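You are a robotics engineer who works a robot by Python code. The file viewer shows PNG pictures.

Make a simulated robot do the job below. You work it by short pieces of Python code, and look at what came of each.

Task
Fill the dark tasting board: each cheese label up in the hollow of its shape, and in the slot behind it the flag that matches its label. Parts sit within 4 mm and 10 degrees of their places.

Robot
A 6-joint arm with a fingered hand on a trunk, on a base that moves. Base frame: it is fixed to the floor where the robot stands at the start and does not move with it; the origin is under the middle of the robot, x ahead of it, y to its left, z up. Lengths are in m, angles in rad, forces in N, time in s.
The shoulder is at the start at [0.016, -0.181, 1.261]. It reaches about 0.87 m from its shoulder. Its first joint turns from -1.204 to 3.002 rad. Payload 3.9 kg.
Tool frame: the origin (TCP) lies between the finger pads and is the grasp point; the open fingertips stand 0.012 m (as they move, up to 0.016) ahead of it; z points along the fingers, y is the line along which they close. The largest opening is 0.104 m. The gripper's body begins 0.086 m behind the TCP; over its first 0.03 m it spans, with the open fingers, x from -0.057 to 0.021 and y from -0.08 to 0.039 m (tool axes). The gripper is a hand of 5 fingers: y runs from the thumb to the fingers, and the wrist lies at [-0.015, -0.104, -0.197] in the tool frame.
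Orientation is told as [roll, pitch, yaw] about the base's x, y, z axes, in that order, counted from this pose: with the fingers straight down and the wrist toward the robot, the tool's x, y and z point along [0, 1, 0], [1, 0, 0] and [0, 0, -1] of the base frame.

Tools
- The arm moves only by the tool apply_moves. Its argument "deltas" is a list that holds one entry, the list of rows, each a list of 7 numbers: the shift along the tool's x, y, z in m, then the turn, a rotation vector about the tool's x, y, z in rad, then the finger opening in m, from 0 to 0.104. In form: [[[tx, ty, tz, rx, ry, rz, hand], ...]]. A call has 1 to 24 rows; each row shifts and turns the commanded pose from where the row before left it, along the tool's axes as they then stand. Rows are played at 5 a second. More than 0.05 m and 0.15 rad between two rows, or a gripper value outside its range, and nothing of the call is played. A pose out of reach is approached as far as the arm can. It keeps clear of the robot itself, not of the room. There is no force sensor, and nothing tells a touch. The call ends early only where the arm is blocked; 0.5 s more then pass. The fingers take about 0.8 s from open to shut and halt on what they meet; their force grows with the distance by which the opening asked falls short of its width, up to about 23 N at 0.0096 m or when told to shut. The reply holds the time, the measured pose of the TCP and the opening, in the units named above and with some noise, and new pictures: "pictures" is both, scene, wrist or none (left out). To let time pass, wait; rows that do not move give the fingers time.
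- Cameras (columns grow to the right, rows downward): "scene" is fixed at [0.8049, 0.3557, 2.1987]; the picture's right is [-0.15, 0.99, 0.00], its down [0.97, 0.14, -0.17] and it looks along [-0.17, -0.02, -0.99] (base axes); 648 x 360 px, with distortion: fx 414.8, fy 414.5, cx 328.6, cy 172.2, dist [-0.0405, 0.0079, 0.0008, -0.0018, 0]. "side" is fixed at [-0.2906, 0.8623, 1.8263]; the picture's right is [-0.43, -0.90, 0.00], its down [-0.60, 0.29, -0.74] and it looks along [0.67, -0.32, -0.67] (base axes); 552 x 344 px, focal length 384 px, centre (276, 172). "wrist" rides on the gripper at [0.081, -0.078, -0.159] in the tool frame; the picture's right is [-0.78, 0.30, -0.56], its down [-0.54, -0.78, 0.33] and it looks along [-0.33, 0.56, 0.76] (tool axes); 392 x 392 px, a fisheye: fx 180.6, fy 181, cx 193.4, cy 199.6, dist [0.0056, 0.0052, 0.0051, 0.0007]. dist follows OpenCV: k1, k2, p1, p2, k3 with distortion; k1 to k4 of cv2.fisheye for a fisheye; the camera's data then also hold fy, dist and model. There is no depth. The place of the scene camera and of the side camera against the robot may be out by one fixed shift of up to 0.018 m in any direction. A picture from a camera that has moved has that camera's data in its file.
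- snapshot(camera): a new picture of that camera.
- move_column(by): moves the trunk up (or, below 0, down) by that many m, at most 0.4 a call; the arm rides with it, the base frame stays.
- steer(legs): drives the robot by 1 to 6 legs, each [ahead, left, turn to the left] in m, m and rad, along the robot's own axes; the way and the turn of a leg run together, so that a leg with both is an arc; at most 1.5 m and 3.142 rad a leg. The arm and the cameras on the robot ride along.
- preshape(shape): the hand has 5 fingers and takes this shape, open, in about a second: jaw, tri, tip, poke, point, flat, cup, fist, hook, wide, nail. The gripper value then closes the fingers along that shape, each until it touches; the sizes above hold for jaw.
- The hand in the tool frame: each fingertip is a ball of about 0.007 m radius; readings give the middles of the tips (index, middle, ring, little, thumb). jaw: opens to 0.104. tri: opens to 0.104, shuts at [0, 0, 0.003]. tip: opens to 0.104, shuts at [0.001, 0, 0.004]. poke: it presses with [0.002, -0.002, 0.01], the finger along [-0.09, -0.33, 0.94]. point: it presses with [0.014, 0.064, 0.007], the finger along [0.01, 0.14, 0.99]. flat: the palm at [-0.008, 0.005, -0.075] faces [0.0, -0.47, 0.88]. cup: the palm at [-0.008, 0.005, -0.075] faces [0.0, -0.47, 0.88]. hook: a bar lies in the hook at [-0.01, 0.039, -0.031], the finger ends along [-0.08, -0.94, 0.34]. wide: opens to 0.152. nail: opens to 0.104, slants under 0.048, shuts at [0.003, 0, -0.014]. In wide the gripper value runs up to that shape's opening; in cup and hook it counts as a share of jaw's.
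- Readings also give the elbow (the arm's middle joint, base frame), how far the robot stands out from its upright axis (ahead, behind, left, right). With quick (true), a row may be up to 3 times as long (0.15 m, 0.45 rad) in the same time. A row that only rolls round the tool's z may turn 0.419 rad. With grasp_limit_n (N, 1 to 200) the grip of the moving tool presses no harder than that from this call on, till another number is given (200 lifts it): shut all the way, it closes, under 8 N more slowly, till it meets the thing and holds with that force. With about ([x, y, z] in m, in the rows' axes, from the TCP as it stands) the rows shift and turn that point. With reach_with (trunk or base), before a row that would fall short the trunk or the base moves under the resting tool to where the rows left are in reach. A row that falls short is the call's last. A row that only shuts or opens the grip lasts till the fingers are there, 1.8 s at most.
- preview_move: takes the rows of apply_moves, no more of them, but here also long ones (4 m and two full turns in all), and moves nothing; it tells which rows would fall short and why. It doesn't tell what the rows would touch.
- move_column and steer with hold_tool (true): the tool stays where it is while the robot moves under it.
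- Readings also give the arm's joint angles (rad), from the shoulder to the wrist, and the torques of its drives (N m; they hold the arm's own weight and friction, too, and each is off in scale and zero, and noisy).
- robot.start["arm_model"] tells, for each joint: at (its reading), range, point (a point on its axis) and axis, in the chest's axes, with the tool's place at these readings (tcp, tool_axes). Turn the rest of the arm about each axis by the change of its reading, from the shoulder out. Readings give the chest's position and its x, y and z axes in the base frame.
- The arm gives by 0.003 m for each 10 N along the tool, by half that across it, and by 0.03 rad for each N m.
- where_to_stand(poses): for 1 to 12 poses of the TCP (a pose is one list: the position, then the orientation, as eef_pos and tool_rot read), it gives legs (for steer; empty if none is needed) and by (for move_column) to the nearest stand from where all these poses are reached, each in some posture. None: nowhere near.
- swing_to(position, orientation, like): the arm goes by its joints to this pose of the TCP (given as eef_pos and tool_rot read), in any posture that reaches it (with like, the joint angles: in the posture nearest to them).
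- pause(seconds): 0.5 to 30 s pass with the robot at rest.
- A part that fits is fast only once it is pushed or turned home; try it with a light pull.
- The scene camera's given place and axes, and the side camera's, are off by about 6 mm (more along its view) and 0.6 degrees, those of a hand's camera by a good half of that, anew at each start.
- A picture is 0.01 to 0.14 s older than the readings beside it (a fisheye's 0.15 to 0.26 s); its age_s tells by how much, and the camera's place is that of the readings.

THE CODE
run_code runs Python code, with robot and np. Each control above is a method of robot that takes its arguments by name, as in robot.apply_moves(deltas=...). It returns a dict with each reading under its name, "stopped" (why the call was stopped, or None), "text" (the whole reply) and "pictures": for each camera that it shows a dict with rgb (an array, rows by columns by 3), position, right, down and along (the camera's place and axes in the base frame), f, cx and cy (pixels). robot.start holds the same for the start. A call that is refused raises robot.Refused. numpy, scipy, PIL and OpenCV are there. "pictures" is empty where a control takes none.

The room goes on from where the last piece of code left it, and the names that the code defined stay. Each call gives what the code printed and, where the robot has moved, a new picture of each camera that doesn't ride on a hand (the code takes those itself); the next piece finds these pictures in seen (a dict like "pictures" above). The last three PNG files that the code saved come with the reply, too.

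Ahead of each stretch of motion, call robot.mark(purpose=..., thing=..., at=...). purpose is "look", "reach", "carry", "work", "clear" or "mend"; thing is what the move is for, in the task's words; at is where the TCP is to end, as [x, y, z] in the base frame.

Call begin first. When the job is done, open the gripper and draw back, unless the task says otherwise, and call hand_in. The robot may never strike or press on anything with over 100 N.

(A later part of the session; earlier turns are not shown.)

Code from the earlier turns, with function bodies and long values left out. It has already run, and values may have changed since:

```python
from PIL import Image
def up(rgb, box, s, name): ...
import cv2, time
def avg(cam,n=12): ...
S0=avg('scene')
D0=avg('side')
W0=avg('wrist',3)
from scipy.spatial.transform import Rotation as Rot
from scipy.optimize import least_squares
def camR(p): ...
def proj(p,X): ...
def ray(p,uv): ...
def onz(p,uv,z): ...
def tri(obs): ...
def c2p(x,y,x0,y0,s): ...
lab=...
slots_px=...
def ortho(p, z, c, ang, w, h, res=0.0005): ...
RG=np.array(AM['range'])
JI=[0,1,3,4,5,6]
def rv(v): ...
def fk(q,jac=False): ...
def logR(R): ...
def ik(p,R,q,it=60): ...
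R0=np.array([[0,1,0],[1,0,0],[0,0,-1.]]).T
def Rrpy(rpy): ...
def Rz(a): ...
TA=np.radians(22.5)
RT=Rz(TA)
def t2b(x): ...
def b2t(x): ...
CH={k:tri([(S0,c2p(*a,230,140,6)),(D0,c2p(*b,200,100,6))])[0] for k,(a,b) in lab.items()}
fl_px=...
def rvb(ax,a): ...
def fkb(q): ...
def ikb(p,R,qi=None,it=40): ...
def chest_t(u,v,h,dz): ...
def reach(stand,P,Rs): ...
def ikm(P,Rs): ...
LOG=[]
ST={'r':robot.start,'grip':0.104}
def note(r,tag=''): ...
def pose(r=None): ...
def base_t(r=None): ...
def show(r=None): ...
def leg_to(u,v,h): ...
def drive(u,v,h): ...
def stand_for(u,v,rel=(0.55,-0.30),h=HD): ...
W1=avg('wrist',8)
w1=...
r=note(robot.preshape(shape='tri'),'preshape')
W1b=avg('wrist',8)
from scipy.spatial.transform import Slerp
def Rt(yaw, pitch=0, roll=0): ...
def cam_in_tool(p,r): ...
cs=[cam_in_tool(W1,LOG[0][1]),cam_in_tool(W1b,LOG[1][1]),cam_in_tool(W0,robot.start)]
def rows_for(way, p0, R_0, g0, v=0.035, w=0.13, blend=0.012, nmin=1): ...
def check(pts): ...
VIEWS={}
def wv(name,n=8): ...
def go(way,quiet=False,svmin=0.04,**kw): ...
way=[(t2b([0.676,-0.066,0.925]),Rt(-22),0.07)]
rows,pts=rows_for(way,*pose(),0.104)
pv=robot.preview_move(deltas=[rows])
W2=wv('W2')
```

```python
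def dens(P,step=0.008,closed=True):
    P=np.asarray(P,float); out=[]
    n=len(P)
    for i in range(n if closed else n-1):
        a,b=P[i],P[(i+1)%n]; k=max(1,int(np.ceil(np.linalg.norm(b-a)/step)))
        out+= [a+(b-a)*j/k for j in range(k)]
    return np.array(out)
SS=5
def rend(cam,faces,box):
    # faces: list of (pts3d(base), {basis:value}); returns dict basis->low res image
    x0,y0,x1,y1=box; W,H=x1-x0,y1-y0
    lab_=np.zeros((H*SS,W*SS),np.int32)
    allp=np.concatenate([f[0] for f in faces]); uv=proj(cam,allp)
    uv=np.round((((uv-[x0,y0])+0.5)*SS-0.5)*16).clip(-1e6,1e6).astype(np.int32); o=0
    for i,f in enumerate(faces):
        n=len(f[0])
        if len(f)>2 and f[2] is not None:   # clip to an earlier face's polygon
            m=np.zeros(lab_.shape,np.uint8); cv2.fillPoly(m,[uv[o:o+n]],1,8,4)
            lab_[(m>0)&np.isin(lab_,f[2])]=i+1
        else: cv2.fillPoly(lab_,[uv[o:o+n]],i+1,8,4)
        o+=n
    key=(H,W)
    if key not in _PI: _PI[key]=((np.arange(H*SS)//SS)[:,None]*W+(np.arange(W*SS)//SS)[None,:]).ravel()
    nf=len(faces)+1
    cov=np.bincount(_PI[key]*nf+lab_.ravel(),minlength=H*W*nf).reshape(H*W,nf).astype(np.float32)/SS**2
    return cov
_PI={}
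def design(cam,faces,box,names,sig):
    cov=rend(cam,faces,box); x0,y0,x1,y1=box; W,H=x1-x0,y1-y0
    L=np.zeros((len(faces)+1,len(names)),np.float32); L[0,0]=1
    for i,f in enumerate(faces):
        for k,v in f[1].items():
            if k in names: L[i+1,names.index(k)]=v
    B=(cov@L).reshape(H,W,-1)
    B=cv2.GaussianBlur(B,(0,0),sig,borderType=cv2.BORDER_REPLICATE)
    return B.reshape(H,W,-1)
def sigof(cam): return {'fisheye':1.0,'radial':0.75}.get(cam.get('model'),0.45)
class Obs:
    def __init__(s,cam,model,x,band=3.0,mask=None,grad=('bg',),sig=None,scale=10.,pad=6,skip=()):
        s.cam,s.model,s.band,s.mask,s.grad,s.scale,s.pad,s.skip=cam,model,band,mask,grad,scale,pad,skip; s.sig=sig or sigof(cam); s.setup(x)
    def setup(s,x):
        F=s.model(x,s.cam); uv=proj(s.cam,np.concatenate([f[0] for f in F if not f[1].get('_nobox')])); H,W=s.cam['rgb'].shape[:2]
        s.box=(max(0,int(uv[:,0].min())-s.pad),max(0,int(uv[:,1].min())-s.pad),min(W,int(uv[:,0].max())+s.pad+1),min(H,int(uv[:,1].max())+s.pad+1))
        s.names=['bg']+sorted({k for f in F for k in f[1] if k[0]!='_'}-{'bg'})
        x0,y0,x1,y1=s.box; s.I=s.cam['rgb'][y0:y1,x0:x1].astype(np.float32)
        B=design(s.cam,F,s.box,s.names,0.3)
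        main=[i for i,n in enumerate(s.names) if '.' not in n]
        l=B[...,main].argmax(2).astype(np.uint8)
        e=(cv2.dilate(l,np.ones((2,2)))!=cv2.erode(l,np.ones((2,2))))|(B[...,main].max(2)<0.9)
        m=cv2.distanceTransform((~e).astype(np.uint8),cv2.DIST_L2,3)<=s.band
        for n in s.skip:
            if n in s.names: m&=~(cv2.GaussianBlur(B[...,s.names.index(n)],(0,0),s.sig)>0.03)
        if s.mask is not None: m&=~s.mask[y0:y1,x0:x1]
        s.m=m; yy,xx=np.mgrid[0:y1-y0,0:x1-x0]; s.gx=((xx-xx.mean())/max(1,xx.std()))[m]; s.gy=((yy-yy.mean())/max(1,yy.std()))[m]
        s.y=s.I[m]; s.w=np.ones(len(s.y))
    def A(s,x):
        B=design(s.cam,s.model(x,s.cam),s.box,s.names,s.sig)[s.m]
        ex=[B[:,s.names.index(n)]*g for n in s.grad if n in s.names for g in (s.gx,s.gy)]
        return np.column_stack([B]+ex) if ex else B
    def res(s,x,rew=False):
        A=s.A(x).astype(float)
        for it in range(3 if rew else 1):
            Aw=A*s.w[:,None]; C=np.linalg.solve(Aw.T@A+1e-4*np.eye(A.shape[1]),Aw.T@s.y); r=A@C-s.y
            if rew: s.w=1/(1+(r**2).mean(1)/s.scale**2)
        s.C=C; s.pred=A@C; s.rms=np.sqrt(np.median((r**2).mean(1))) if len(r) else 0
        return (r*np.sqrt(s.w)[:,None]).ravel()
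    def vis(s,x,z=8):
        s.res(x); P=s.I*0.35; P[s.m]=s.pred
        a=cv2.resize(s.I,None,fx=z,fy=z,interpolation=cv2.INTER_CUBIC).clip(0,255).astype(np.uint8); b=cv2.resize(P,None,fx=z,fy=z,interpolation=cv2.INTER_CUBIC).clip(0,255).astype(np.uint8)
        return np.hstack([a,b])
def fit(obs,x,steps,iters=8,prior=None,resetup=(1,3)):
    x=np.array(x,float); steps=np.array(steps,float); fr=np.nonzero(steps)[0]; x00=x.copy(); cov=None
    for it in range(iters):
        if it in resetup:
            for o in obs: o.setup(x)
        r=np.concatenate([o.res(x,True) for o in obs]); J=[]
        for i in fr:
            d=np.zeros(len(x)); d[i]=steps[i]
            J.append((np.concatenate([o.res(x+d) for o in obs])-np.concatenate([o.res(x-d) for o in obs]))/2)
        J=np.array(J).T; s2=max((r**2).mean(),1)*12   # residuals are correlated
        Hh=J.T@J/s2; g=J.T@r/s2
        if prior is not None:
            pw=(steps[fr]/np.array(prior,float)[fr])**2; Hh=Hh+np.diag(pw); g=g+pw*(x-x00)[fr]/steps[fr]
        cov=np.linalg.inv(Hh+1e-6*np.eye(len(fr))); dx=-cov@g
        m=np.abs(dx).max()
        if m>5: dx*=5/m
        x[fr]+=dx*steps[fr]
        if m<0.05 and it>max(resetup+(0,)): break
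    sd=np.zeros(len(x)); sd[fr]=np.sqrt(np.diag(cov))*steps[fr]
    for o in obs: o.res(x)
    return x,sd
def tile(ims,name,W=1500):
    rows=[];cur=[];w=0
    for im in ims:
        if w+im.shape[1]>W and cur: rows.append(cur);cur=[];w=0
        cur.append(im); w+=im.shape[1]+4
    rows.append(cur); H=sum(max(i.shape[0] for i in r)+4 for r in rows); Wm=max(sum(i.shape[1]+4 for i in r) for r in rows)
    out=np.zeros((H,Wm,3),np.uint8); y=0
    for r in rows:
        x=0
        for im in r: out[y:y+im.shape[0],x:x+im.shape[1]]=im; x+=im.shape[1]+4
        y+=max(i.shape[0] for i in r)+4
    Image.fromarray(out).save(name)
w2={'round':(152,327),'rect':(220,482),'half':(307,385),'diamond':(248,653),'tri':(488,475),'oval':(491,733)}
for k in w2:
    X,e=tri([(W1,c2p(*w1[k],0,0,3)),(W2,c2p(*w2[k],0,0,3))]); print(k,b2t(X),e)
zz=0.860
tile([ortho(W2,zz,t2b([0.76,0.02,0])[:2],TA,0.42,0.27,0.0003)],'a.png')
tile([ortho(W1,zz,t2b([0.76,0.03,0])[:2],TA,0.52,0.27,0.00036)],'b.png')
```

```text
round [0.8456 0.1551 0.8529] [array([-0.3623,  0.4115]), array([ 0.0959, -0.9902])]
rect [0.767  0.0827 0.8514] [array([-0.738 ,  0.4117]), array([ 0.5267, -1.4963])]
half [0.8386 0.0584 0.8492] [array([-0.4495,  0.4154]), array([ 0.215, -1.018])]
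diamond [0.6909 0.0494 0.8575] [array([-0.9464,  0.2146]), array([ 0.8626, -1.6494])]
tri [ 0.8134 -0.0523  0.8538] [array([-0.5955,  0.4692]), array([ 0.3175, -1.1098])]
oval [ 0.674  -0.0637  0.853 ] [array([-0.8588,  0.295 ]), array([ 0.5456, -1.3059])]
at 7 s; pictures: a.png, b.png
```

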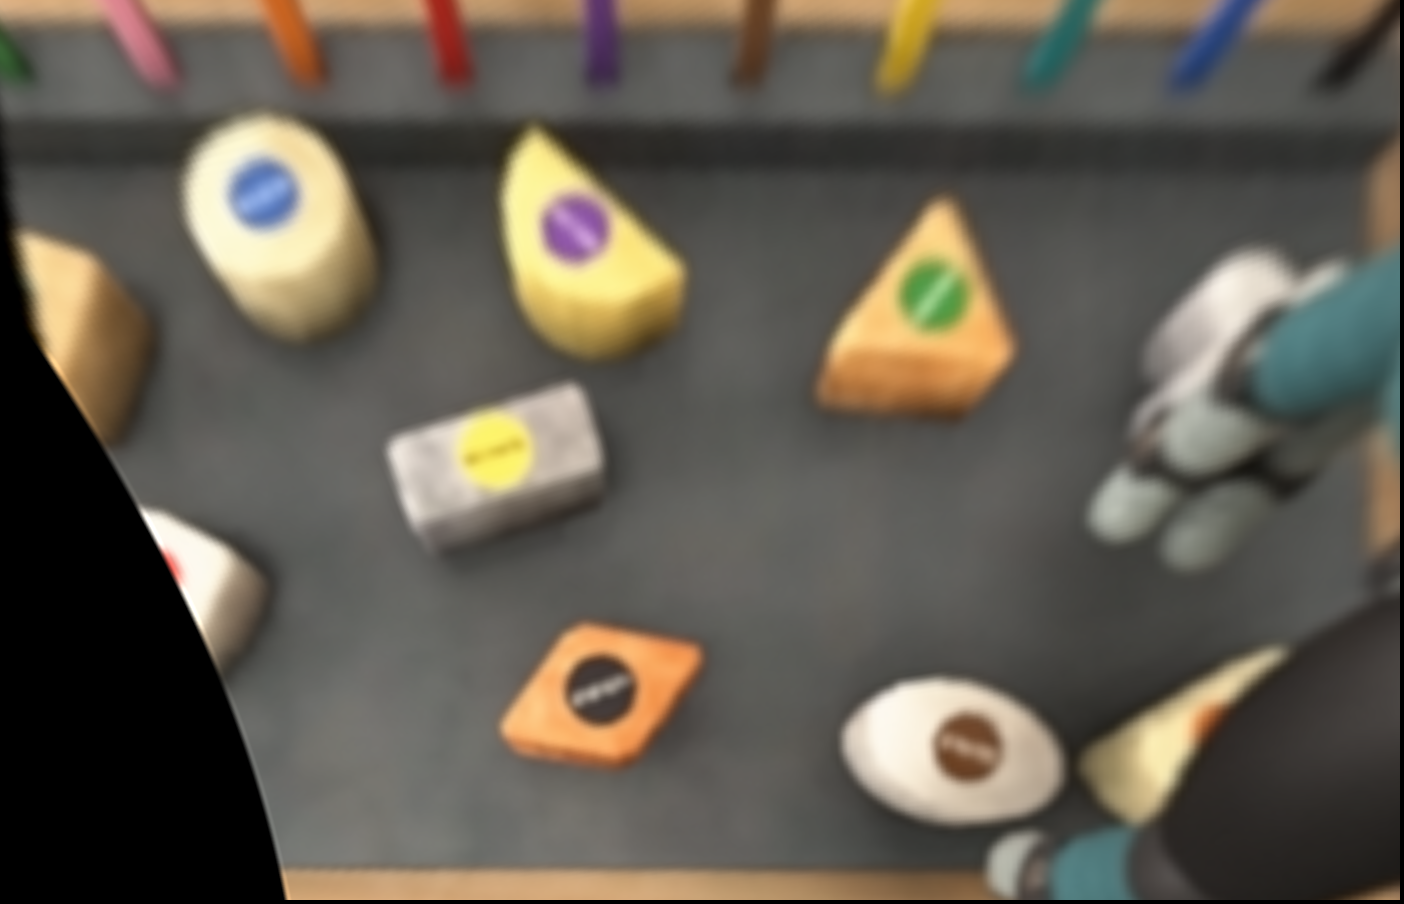

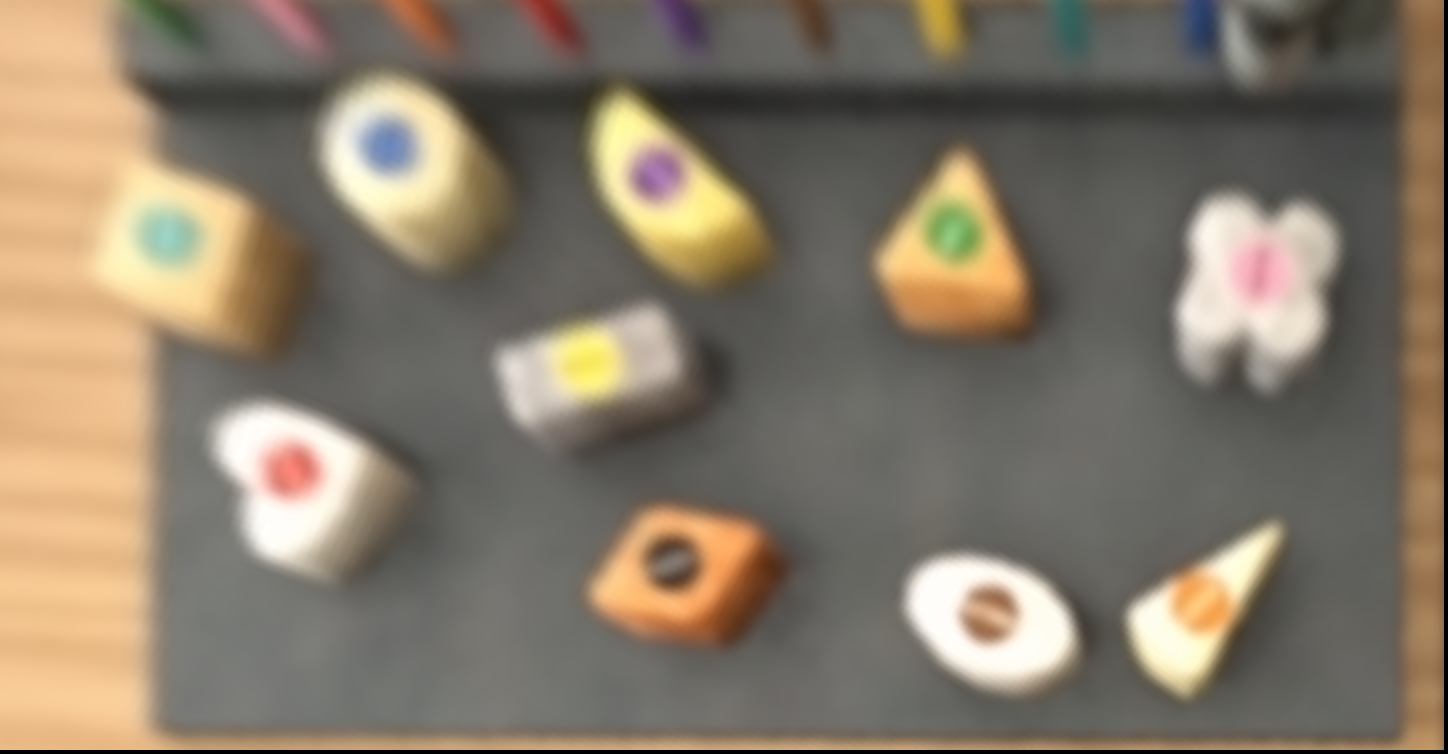

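```python
def circ(r,n=24,c=(0,0)):
    a=np.arange(n)*2*np.pi/n; return np.stack([c[0]+r*np.cos(a),c[1]+r*np.sin(a)],1)
def place(P2,u,v,z,yaw):
    c,s=np.cos(yaw),np.sin(yaw); P2=np.asarray(P2,float)
    X=np.stack([u+c*P2[:,0]-s*P2[:,1],v+s*P2[:,0]+c*P2[:,1],np.full(len(P2),z)],1); return X@RT.T
def labelfit(cam,uv,z,r=0.0108):
    c=b2t(onz(cam,uv,z)[0])
    mod=lambda x,cam:[(place(circ(x[2]),x[0],x[1],z,0),{'lab':1})]
    pxs=np.linalg.norm(t2b(c)-cam['position'])/cam['f']
    o=Obs(cam,mod,[c[0],c[1],r],band=max(0.6,0.002/pxs),grad=(),scale=25)
    x,sd=fit([o],[c[0],c[1],r],[0.3*pxs,0.3*pxs,0.3*pxs],iters=6)
    return proj(cam,t2b([x[0],x[1],z]))[0],x[2],o,x
OB=[]
for nm,cam,dic,f,z in [('S0',S0,{k:lab[k][0] for k in w1},lambda a:c2p(*a,230,140,6),0.874),('D0',D0,{k:lab[k][1] for k in w1},lambda a:c2p(*a,200,100,6),0.874),('W1',W1,w1,lambda a:c2p(*a,0,0,3),0.854),('W2',W2,w2,lambda a:c2p(*a,0,0,3),0.854)]:
    s=''
    for k,a in dic.items():
        uv,r,o,x=labelfit(cam,f(a),z); d=uv-f(a); s+=f'{k}:{r*1000:.1f}({d[0]:.1f},{d[1]:.1f}) '
        OB.append((nm,'L'+k,uv if np.abs(d).max()<0.7 else f(a)))
    print(nm,s)
tile([cv2.resize(W2['rgb'][50:165,10:250],None,fx=6,fy=6,interpolation=cv2.INTER_CUBIC).clip(0,255).astype(np.uint8)],'a.png')
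tile([cv2.resize(W1['rgb'][50:280,30:230],None,fx=5,fy=5,interpolation=cv2.INTER_CUBIC).clip(0,255).astype(np.uint8)],'b.png')
```

```text
S0 square:11.2(-0.3,0.1) heart:10.7(0.1,0.3) round:11.2(0.0,0.1) rect:12.6(0.3,-0.1) half:11.3(-0.2,-0.2) diamond:9.9(0.1,-0.3) tri:10.9(-0.0,0.0) oval:11.0(0.1,0.2) clover:11.6(-0.3,0.1) wedge:9.6(-0.0,0.1) 
D0 square:11.2(0.2,0.1) heart:10.1(0.2,0.2) round:10.5(-0.0,0.1) rect:12.2(-0.3,0.2) half:10.9(0.0,0.1) diamond:10.5(0.3,-0.1) tri:10.0(0.2,0.4) oval:10.9(-0.1,0.2) clover:15.9(0.7,-0.8) wedge:10.8(0.2,0.2) 
W1 square:10.2(0.1,-0.2) heart:10.4(0.0,0.2) round:9.7(0.3,0.2) rect:13.1(-0.1,-0.2) half:16.2(0.3,-0.2) diamond:11.0(0.1,-0.1) tri:10.3(0.1,-0.0) oval:10.4(0.3,0.1) clover:6.6(0.1,0.1) wedge:8.7(0.4,-0.1) 
W2 round:10.6(-0.0,0.1) rect:12.3(-0.5,-0.3) half:10.8(-0.0,0.1) diamond:10.9(0.2,-0.0) tri:10.8(0.5,0.0) oval:10.5(0.6,0.4)
at 7 s; pictures: a.png, b.png
```

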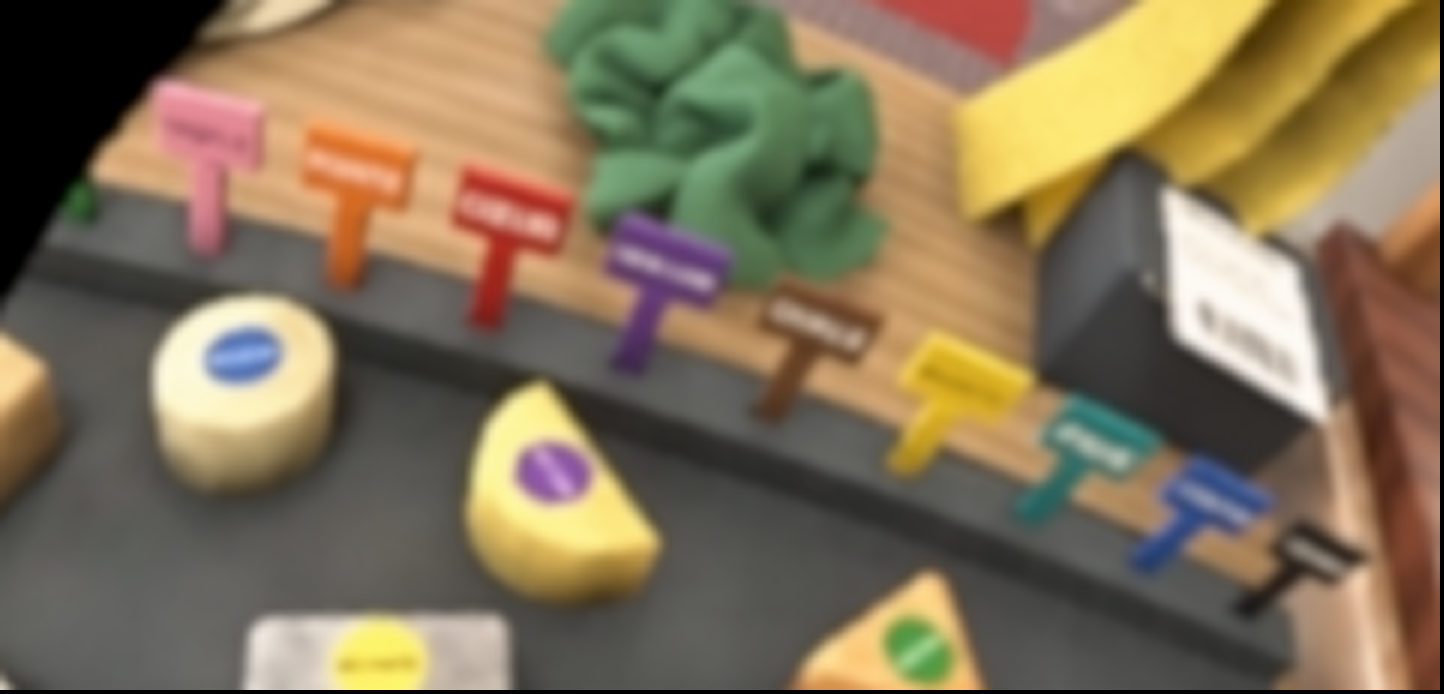

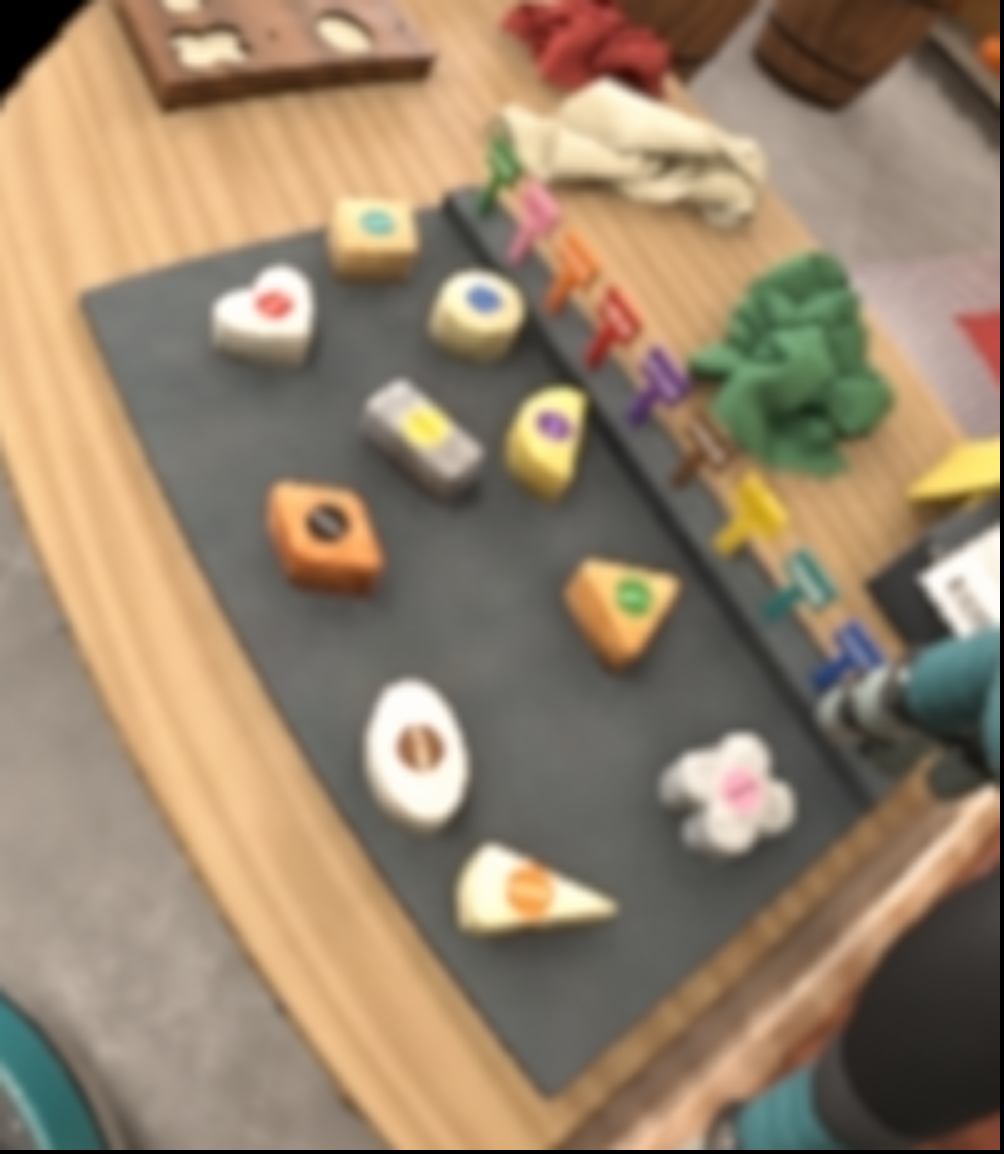

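```python
fw2={'pink':((209,129),(206,250)),'orange':((357,168),(343,286)),'red':((510,212),(485,324)),'purple':((667,266),(627,369)),'brown':((818,321),(768,414)),'yellow':((965,378),(903,466)),'teal':((1096,441),(1027,516)),'blue':((1211,499),(1143,566)),'black':((1315,556),(1247,609))}
fw1={'green':((504,160),(486,208)),'pink':((537,208),(514,256)),'orange':((575,261),(553,305)),'red':((617,318),(590,360)),'purple':((664,380),(636,416)),'brown':((711,446),(678,478)),'yellow':((760,511),(723,544)),'teal':((813,581),(771,608))}
fd={'black':(969,233),'blue':(893,287),'teal':(812,345),'yellow':(733,405),'brown':(648,463),'purple':(561,523),'red':(469,584),'orange':(376,653),'pink':(279,722),'green':(176,795)}
OB2=list(OB)
for k,(a,b) in fw2.items(): OB2+=[('W2','H'+k,c2p(*a,10,50,6)),('W2','B'+k,c2p(*b,10,50,6))]
for k,(a,b) in fw1.items(): OB2+=[('W1','H'+k,c2p(*a,30,50,5)),('W1','B'+k,c2p(*b,30,50,5))]
for k,(a,b) in fl_px.items():
    OB2+=[('D0','H'+k,c2p(*b,215,105,11)),('D0','B'+k,c2p(*fd[k],215,105,11))]
    if k!='black': OB2+=[('S0','H'+k,c2p(*a,230,140,6))]
for k in('sl1','sl2','sl3'): OB2+=[('S0',k,c2p(*lab[k][0],230,140,6)),('D0',k,c2p(*lab[k][1],200,100,6))]
OB2+=[('W1','sl1',c2p(551,1099,30,50,5)),('W1','sl2',c2p(79,294,30,50,5)),('W1','Sc1',c2p(164,88,30,50,5)),('W1','Sc4',c2p(435,55,30,50,5)),('W1','Sclover',c2p(274,42,30,50,5)),('W1','Soval',c2p(391,28,30,50,5))]
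for k,(a,b) in slots_px.items(): OB2+=[('S0','S'+k,c2p(*a,430,130,8)),('D0','S'+k,c2p(*b,50,185,7))]
VIEWS['S0']=S0; VIEWS['D0']=D0
def adj(cam,d):
    R=camR(cam); c=dict(cam); c['position']=cam['position']+R@d[:3]; R=R@rv(d[3:6]); c['right'],c['down'],c['along']=R.T; return c
def ba(OBs,wviews,extra=None,verbose=True):
    pts=sorted({o[1] for o in OBs}); pts=[k for k in pts if sum(o[1]==k for o in OBs)>1]
    X0=np.array([tri([(VIEWS[o[0]],o[2]) for o in OBs if o[1]==k])[0] for k in pts])
    byv={}
    for o in OBs:
        if o[1] in pts: byv.setdefault(o[0],[]).append((pts.index(o[1]),o[2]))
    nv=len(wviews)
    def cams(x):
        c={'S0':adj(S0,x[0:6]),'D0':adj(D0,x[6:12])}
        for i,n in enumerate(wviews): c[n]=adj(adj(VIEWS[n],x[12:18]),x[18+6*i:24+6*i])
        return c
    sg=np.r_[[.012]*3,[.01]*3,[.012]*3,[.01]*3,[.0035]*3,[.006]*3,([.001]*3+[.002]*3)*nv]
    def f(x):
        c=cams(x); X=x[18+6*nv:].reshape(-1,3); r=[x[:18+6*nv]/sg]
        for n,l in byv.items(): r.append(((proj(c[n],X[[a for a,b in l]])-np.array([b for a,b in l]))/0.25).ravel())
        if extra: r.append(extra(c,dict(zip(pts,X)),x))
        return np.concatenate(r)
    s=least_squares(f,np.r_[np.zeros(18+6*nv),X0.ravel()],loss='soft_l1',f_scale=2,x_scale=0.001)
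    x=s.x; sd=np.sqrt(np.diag(np.linalg.inv(s.jac.T@s.jac)))
    if verbose: print('rms',np.sqrt(np.mean(s.fun**2)),'\nS',x[:6],'\nD',x[6:12],'\nmount',x[12:18],sd[12:18],'\nviews',x[18:18+6*nv].reshape(-1,6))
    return cams(x),dict(zip(pts,x[18+6*nv:].reshape(-1,3))),x
def level(c,X,x):
    r=[]
    for g in ([k for k in X if k[0]=='S'],[k for k in X if k[0]=='H'],[k for k in X if k[0]=='B'],['sl1','sl2','sl3']):
        z=np.array([X[k][2] for k in g]); r+=list((z-z.mean())/0.0005)
    return np.array(r)
CM,XP,xba=ba(OB2,['W1','W2'],level)
for k in XP: print(k,b2t(XP[k]),end='; ')
def draw(cam,polys,box,s,pts=()):
    x0,y0,x1,y1=box
    im=cv2.resize(cam['rgb'][y0:y1,x0:x1].astype(np.float32),None,fx=s,fy=s,interpolation=cv2.INTER_CUBIC).clip(0,255).astype(np.uint8)
    for P,col in polys:
        uv=((proj(cam,P)-[x0,y0]+0.5)*s-0.5); cv2.polylines(im,[np.round(uv*16).astype(np.int32)],True,col,1,cv2.LINE_AA,4)
    return im
def ball(cam,X,r):
    d=X-cam['position']; d/=np.linalg.norm(d); a=np.cross(d,[0,0,1.]); a/=np.linalg.norm(a); b=np.cross(d,a); c=circ(r)
    return X+c[:,:1]*a+c[:,1:]*b
pp,RR=pose(); ft=np.array(ST['r']['fingertips'])[[0,1,4]]@RR.T+pp
c2=adj(W2,xba[12:18])
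tile([draw(W2,[(ball(W2,X,0.007),(0,255,0)) for X in ft],(150,170,250,295),6),draw(c2,[(ball(c2,X,0.007),(255,0,0)) for X in ft],(150,170,250,295),6)],'a.png')
```

```text
rms 0.8977220774504843 
S [ 0.0092  0.0023  0.0057  0.0035 -0.0072  0.001 ] 
D [-0.0096  0.0104 -0.0043 -0.0042  0.0006  0.0037] 
mount [-0.0001 -0.0014 -0.0006  0.0015 -0.0035 -0.0032] [0.0026 0.0023 0.0028 0.0035 0.0029 0.0038] 
views [[-0.0004  0.0002  0.     -0.0023 -0.0012  0.0001]
 [ 0.0004 -0.0003 -0.0001  0.0026  0.0008 -0.0005]]
Bblack [ 0.899  -0.1898  0.8397]; Bblue [ 0.8971 -0.1404  0.8397]; Bbrown [0.8973 0.0048 0.8399]; Bgreen [0.8984 0.246  0.8397]; Borange [0.8961 0.1491 0.8395]; Bpink [0.8955 0.1978 0.8396]; Bpurple [0.8968 0.0525 0.8397]; Bred [0.8963 0.1007 0.8397]; Bteal [ 0.8973 -0.0908  0.8399]; Byellow [ 0.8966 -0.0433  0.8398]; Hblack [ 0.8949 -0.186   0.8828]; Hblue [ 0.8959 -0.1389  0.8828]; Hbrown [0.8958 0.0042 0.8828]; Hgreen [0.8962 0.2455 0.8832]; Horange [0.8959 0.1484 0.883 ]; Hpink [0.8959 0.1967 0.8833]; Hpurple [0.8962 0.0519 0.8825]; Hred [0.8959 0.1003 0.883 ]; Hteal [ 0.8961 -0.0919  0.8829]; Hyellow [ 0.8963 -0.0442  0.883 ]; Lclover [ 0.7999 -0.1628  0.8545]; Ldiamond [0.6907 0.0511 0.8572]; Lhalf [0.8359 0.0596 0.8527]; Lheart [0.7261 0.1929 0.8527]; Loval [ 0.6742 -0.0633  0.8532]; Lrect [0.7665 0.0854 0.8518]; Lround [0.8437 0.1557 0.8549]; Lsquare [0.8101 0.2356 0.8546]; Ltri [ 0.812  -0.0506  0.8566]; Lwedge [ 0.6777 -0.141   0.8565]; Sc1 [0.7369 0.4373 0.8401]; Sc2 [0.735  0.8741 0.8402]; Sc3 [0.9532 0.876  0.8405]; Sc4 [0.9546 0.4351 0.8403]; Sclover [0.8308 0.4803 0.8401]; Sdiamond [0.9397 0.8324 0.8403]; Shalf [0.9401 0.7444 0.8405]; Sheart [0.8305 0.8327 0.8402]; Soval [0.9391 0.4813 0.8404]; Srect [0.8305 0.5689 0.8405]; Sround [0.8304 0.7447 0.8403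]; Ssquare [0.9402 0.6566 0.8405]; Stri [0.8304 0.6569 0.8404]; Swedge [0.9404 0.5692 0.8404]; sl1 [ 0.6382 -0.2217  0.8191]; sl2 [0.6367 0.277  0.8193]; sl3 [0.934  0.2767 0.8188];
at 7 s; pictures: a.png
```

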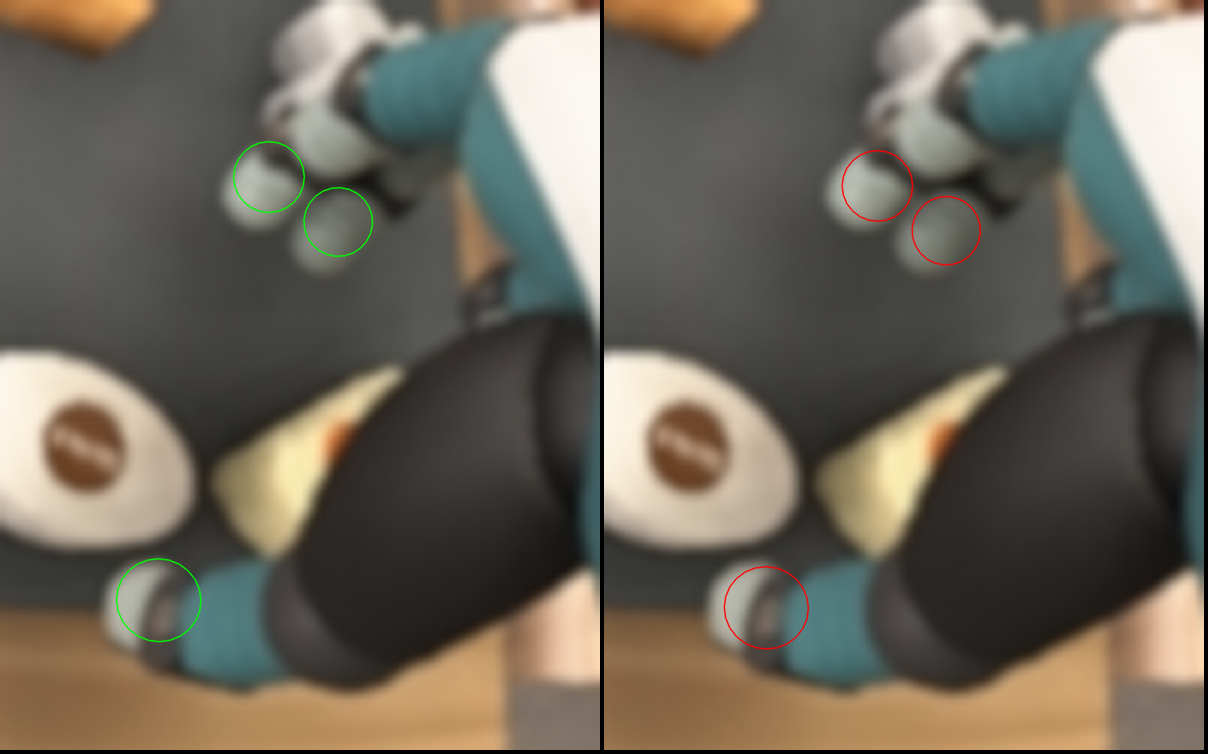

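```python
tipobs=[('W2',np.array(W2['r']['fingertips'])[[0,1,4]],np.array([c2p(259,193,150,170,6),c2p(327,237,150,170,6),c2p(146,604,150,170,6)]))]
CT=np.array([0.081,-0.078,-0.159]); U,_,V=np.linalg.svd(sum(cam_in_tool(v,v['r'])[1] for v in (W1,W2))+cs[2][1]+cs[1][1]); CR=U@V
def toolcam(mount):
    c={k:W2[k] for k in('f','fy','cx','cy','dist','model')}; c['position']=CT; c['right'],c['down'],c['along']=CR.T; return adj(c,mount)
def level2(c,X,x):
    tc=toolcam(x[12:18]); return np.r_[level(c,X,x),np.concatenate([((proj(tc,a)-b)/0.8).ravel() for n,a,b in tipobs])]
CM,XP,xba=ba(OB2,['W1','W2'],level2); MOUNT=xba[12:18].copy()
print(toolcam(MOUNT)['position'])
for k in ['Loval','Lround','Sheart','Soval','sl2','Hred','Bred']: print(k,b2t(XP[k]))
def arc(c,r,a0,a1,n): a=np.linspace(a0,a1,n); return np.stack([c[0]+r*np.cos(a),c[1]+r*np.sin(a)],1)
def outline(k,s):
    # CCW polygon in (u,v), label at the origin, as it lies in the board
    if k=='round': return circ(s[0],32)
    if k=='oval': return circ(1,32)*[s[0],s[1]]
    if k in('square','rect'): a,b=s[0],s[1]; return np.array([[a,b],[-a,b],[-a,-b],[a,-b]])
    if k=='diamond': return np.array([[s[0],0],[0,s[1]],[-s[0],0],[0,-s[1]]])
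    if k=='tri': return np.array([[s[0],0],[-s[1],s[2]],[-s[1],-s[2]]])
    if k=='half': return arc((0,0),1,-np.pi/2,np.pi/2,17)*[s[2],s[0]]+[-s[1],0]
    if k=='wedge':
        al=np.arcsin(s[2]/s[0]); return np.vstack([[0,-s[1]],arc((0,-s[1]),s[0],np.pi/2-al,np.pi/2+al,6)])
    if k=='clover':
        c,r,n=s; out=[]
        for i in range(4):
            a=np.pi/4+i*np.pi/2; C=c*np.array([np.cos(a),np.sin(a)]); N=n*np.array([np.cos(a-np.pi/4),np.sin(a-np.pi/4)])
            d=N-C; b=abs((np.arctan2(d[1],d[0])-a+np.pi)%(2*np.pi)-np.pi)
            out+=[N[None],arc(C,r,a-b,a+b,12)[1:-1]]
        return np.vstack(out)
    if k=='heart':
        cu,cv,r,t,n=s; C=np.array([cu,cv]); T=np.array([-t,0]); d=T-C; a1=np.arctan2(d[1],d[0])%(2*np.pi)-np.arccos(r/np.linalg.norm(d))
        d=np.array([n,0])-C; a0=np.arctan2(d[1],d[0]); L=arc(C,r,a0,a1,13)[1:]
        return np.vstack([[n,0],L,T,L[::-1]*[1,-1]])
SHP={'round':[0.0235],'oval':[0.019,0.030],'square':[0.022,0.022],'rect':[0.0135,0.031],'diamond':[0.02,0.033],'tri':[0.030,0.015,0.026],'half':[0.031,0.013,0.031],'wedge':[0.062,0.041,0.018],'clover':[0.019,0.0125,0.018],'heart':[0.009,0.012,0.0145,0.028,0.016]}
YAW={'round':20,'oval':-22,'square':-18,'rect':20,'diamond':28,'tri':-4,'half':135,'wedge':48,'clover':-3,'heart':111}
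def prism_faces(cam,top,bot,labpoly,bins=True):
    # top,bot: Nx3 base frame CCW from above
    n=len(top); nx=np.roll(top,-1,0); nb=np.roll(bot,-1,0); upv=top[0]-bot[0]; upv/=np.linalg.norm(upv)
    N=np.cross(nx-top,upv); N/=np.linalg.norm(N,axis=1)[:,None]+1e-12; mid=(top+nx)/2; vis=((cam['position']-mid)*N).sum(1)>0
    order=np.argsort(-np.linalg.norm(mid-cam['position'],axis=1)); F=[]
    for i in order:
        if not vis[i]: continue
        a,b=top[i],nx[i]; c,d=nb[i],bot[i]
        for j in range(3):
            t0,t1=j/3,(j+1)/3; P=np.array([a+(d-a)*t0,b+(c-b)*t0,b+(c-b)*t1,a+(d-a)*t1])
            F.append((P if np.linalg.norm(b-a)<0.012 else dens(P,0.012),{'side':1,'side.x':N[i,0],'side.y':N[i,1],'side.h':j-1}))
    F.append((dens(top,0.01),{'top':1})); F.append((labpoly,{'lab':1}))
    return F
ZSL=float(np.mean([XP[k][2] for k in('sl1','sl2','sl3')]))
def cheese_model(k):
    def m(x,cam):   # u,v,ztop,yaw,height,shape...
        o=outline(k,x[5:]); return prism_faces(cam,place(o,x[0],x[1],x[2],x[3]),place(o,x[0],x[1],x[2]-x[4],x[3]),place(circ(0.0108 if k!='wedge' else 0.0102,20),x[0],x[1],x[2],0))
    return m
def handmask(cam,ft=None,grow=0.0):
    # hand in the wrist picture: fixed part plus fingers from the readings
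    m=np.zeros((392,392),np.uint8); tc=toolcam(MOUNT); ft=np.array(cam['r']['fingertips'] if ft is None else ft)
    cv2.fillPoly(m,[np.array([[226,176],[255,168],[330,235],[392,240],[392,392],[290,392],[250,290],[240,230],[224,215]])],1)
    def cap(A,B,ra,rb):
        for t in np.linspace(0,1,8):
            X=A+(B-A)*t; r=(ra+(rb-ra)*t+grow)/np.linalg.norm(X-tc['position'])*181; uv=proj(tc,X)[0]
            cv2.circle(m,(int(uv[0]*16),int(uv[1]*16)),int(r*16),1,-1,8,4)
    T=ft[4]; Bs=np.array([0.0,-0.03,-0.095]); M=np.array([0,T[1]*0.75-0.0165,-0.042])
    cap(T,M,0.0095,0.012); cap(M,Bs,0.013,0.018)
    for i in(0,1):
        T=ft[i]; K=np.array([T[0],0.030,-0.065]); M=np.array([T[0],T[1]*0.6+0.029,-0.022]); cap(T,M,0.0095,0.011); cap(M,K,0.011,0.012)
    yy,xx=np.mgrid[0:392,0:392]; m[np.hypot(xx-193.4,yy-199.6)>205]=1
    return m>0
hm=handmask(W2); im=W2['rgb'].copy(); im[hm]=im[hm]*0.6+np.array([0,80,0]); up(im.clip(0,255),(130,130,330,330),3,'b.png')
CZ={}; ims=[]
for k in SHP:
    c=b2t(XP['L'+k]); x=np.r_[c,np.radians(YAW[k]),c[2]-ZSL,SHP[k]]; mod=cheese_model(k)
    obs=[Obs(CM['S0'],mod,x,band=2,pad=4),Obs(CM['D0'],mod,x,band=2,pad=4),Obs(CM['W1'],mod,x,band=2.5,pad=5)]
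    if k in w2: obs.append(Obs(CM['W2'],mod,x,band=3,mask=hm))
    st=np.r_[.0005,.0005,.0005,.02,.0006,[.0005]*len(SHP[k])]
    if k=='round': st[3]=0
    x,sd=fit(obs,x,st,iters=7,prior=np.r_[.002,.002,.001,.3,.002,[.005]*len(SHP[k])]); CZ[k]=x
    print(k,x[:3],'yaw %.1f'%np.degrees(x[3]),'h %.4f'%x[4],x[5:],[round(float(o.rms),1) for o in obs])
    ims.append(obs[-1].vis(x,6))
tile(ims,'a.png')
```

```text
rms 0.8932862060739931 
S [ 0.0088  0.0016  0.0032  0.0037 -0.0075  0.0002] 
D [-0.008   0.008  -0.0053 -0.0039  0.0002  0.0033] 
mount [ 0.0022 -0.002  -0.0034  0.0019 -0.0036 -0.0038] [0.0008 0.001  0.002  0.0035 0.0028 0.0036] 
views [[-0.0005  0.0002  0.     -0.0023 -0.0015  0.0001]
 [ 0.0005 -0.0004 -0.      0.0026  0.0009 -0.0004]]
[ 0.0815 -0.0777 -0.1635]
Loval [ 0.6738 -0.0638  0.8569]
Lround [0.843  0.1552 0.8587]
Sheart [0.8292 0.8314 0.844 ]
Soval [0.9381 0.4805 0.8443]
sl2 [0.6361 0.2762 0.8231]
Hred [0.8951 0.0999 0.8868]
Bred [0.8955 0.1002 0.8436]
round [0.8426 0.1559 0.8582] yaw 20.0 h 0.0314 [0.0246] [8.4, 7.2, 6.9, 7.8]
oval [ 0.6742 -0.0636  0.8559] yaw -22.7 h 0.0316 [0.0193 0.031 ] [7.9, 6.0, 4.7, 7.8]
square [0.8088 0.2361 0.8585] yaw -17.9 h 0.0316 [0.0218 0.0225] [8.7, 7.6, 6.1]
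rect [0.7656 0.0849 0.8553] yaw 17.7 h 0.0314 [0.0135 0.0317] [7.2, 5.1, 5.7, 6.8]
diamond [0.6901 0.0506 0.8612] yaw 22.9 h 0.0354 [0.0216 0.034 ] [6.6, 6.0, 5.9, 6.7]
tri [ 0.812  -0.0502  0.8597] yaw -6.7 h 0.0357 [0.0317 0.0157 0.0277] [8.8, 6.0, 6.9, 6.1]
half [0.8353 0.0592 0.8558] yaw 137.7 h 0.0296 [0.0316 0.0136 0.0335] [9.7, 8.4, 5.2, 6.6]
wedge [ 0.6773 -0.141   0.8602] yaw 46.3 h 0.0377 [0.0656 0.0428 0.0173] [6.9, 7.7, 6.6]
clover [ 0.7992 -0.1617  0.8569] yaw -8.2 h 0.0322 [0.0194 0.0126 0.0179] [7.8, 9.1, 5.4]
heart [0.7255 0.1923 0.8559] yaw 109.6 h 0.0282 [0.0092 0.0139 0.015  0.0285 0.0153] [7.3, 6.0, 4.5]
at 7 s; pictures: b.png, a.png
```

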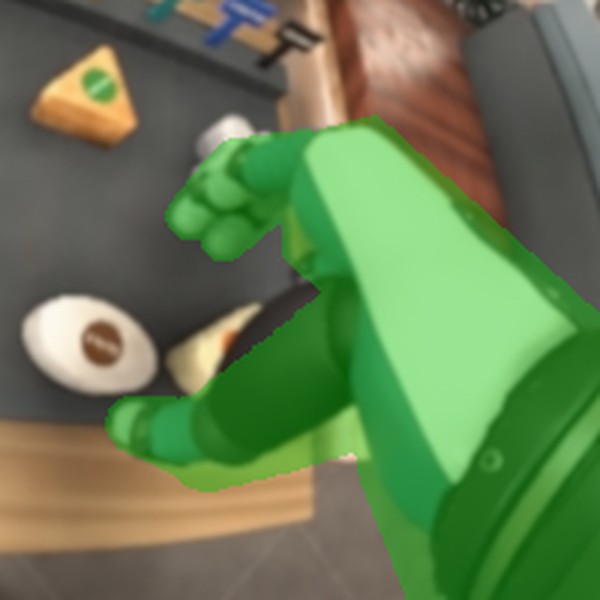

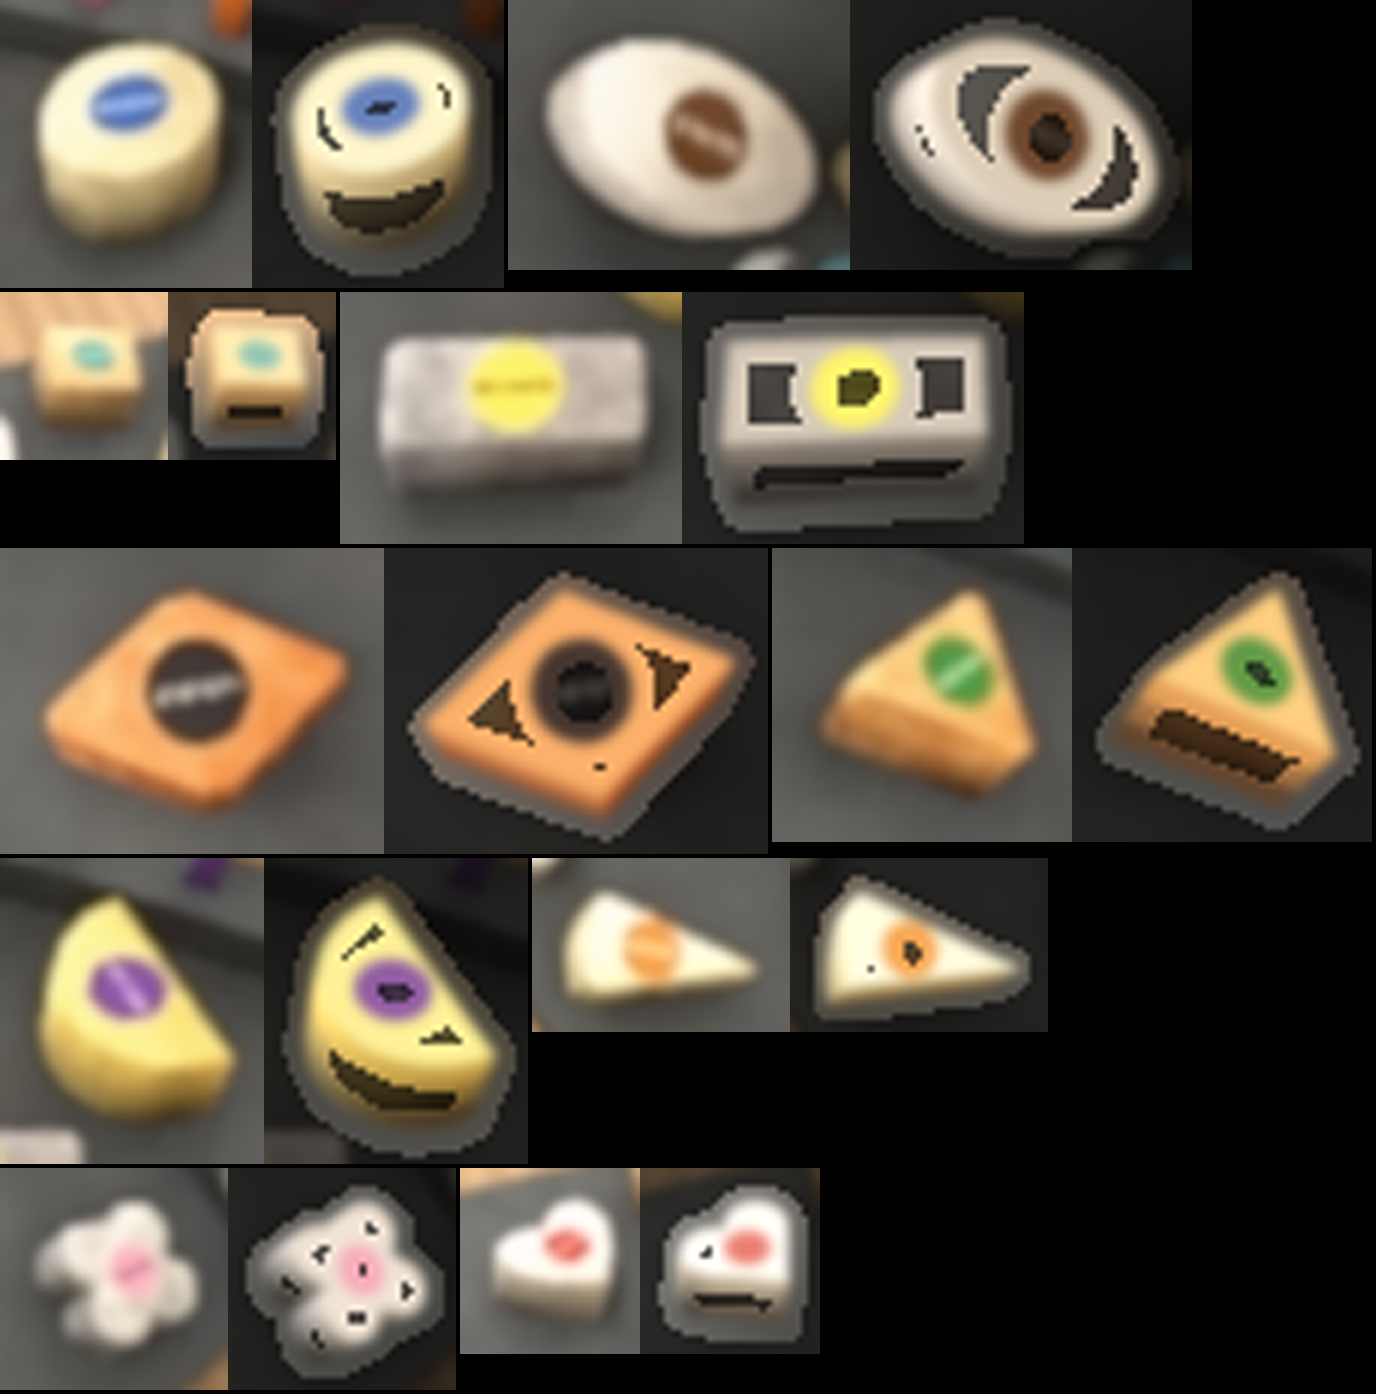

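```python
def handmask(cam,ft=None,grow=0.0):
    m=np.zeros((392,392),np.uint8); tc=toolcam(MOUNT); ft=np.array(cam['r']['fingertips'] if ft is None else ft)
    cv2.fillPoly(m,[np.array([[226,176],[255,168],[330,235],[392,240],[392,392],[290,392],[250,290],[235,225],[224,215]])],1)
    def cap(A,B,ra,rb):
        for t in np.linspace(0,1,8):
            X=A+(B-A)*t; r=(ra+(rb-ra)*t+grow)/np.linalg.norm(X-tc['position'])*181; uv=proj(tc,X)[0]
            cv2.circle(m,(int(uv[0]*16),int(uv[1]*16)),int(r*16),1,-1,8,4)
    T=ft[4]; Bs=np.array([0.0,-0.022,-0.09]); M=np.array([0,T[1]*0.6-0.019,-0.045])
    cap(T,M,0.0095,0.012); cap(M,Bs,0.015,0.019)
    for i in(0,1):
        T=ft[i]; K=np.array([T[0],0.030,-0.065]); M=np.array([T[0],T[1]*0.6+0.029,-0.022]); cap(T,M,0.0095,0.011); cap(M,K,0.011,0.012)
    yy,xx=np.mgrid[0:392,0:392]; m[np.hypot(xx-193.4,yy-199.6)>205]=1
    return m>0
def tool_of(cam):
    tc=toolcam(MOUNT); R=camR(cam)@camR(tc).T; return cam['position']-R@tc['position'],R
def go(way,quiet=False,svmin=0.04,frm=None,**kw):
    extra={k:kw.pop(k) for k in list(kw) if k in('grasp_limit_n',)}
    p0,R_0=frm or pose()
    rows,pts=rows_for(way,p0,R_0,ST['grip'],**kw)
    c=check(pts)
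    if c[0]>1e-3 or c[1]<svmin: raise Exception(f'path not safe {c}')
    for i in range(0,len(rows),24):
        r=note(robot.apply_moves(deltas=[rows[i:i+24]],**extra),'go')
        if r['stopped']: break
    ST['grip']=rows[-1][6]
    if not quiet: show()
    return r
def grip(g,lim=None,n=1):
    kw={} if lim is None else {'grasp_limit_n':lim}
    r=note(robot.apply_moves(deltas=[[[0,0,0,0,0,0,float(g)]]*n],**kw),'grip'); ST['grip']=g
    print('grip',r['time_s'],r['gripper_width'],np.array(r['fingertips'])[[0,1,4]].ravel()); return r
def cview(name,n=8):
    v=wv(name,n); return adj(v,MOUNT)
ZSL=float(np.mean([XP[k][2] for k in('sl1','sl2','sl3')])); print(ZSL)
x=CZ['oval']; tgt=t2b([x[0],x[1],x[2]-0.007]); Rg=Rt(np.degrees(x[3]))
print(b2t(tool_of(CM['W2'])[0]),b2t(pose()[0]))
robot.mark(purpose='reach',thing='oval cheese',at=tgt.tolist())
go([(tgt+[0,0,0.035],Rg,0.058),(tgt,Rg,0.056,0.02)],frm=tool_of(CM['W2']))
C3=cview('W3')
grip(0.0,8)
C4=cview('W4'); show()
tile([draw(C3,[],(130,150,290,310),4),draw(C4,[],(130,150,290,310),4)],'a.png')
```

```text
0.8228989511572755
[ 0.6764 -0.0634  0.9244] [ 0.676  -0.0633  0.9242]
t 7.9 tcp_t [ 0.6754 -0.065   0.8498] rpy_t [  0.06   0.06 -22.9 ] w 0.0541 base [ 0.0792 -0.0134  0.4383] q [ 0.34 -0.02  1.57 -0.49 -1.44  0.79]
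grip 9.7 0.0327 [ 0.0097  0.0219  0.0039 -0.0084  0.023   0.0039 -0.0002 -0.0257  0.003 ]
t 9.7 tcp_t [ 0.6756 -0.0648  0.8497] rpy_t [  0.06   0.06 -22.9 ] w 0.0327 base [ 0.0792 -0.0134  0.4383] q [ 0.34 -0.02  1.57 -0.49 -1.44  0.79]
at 10 s; pictures: scene, side, a.png
```

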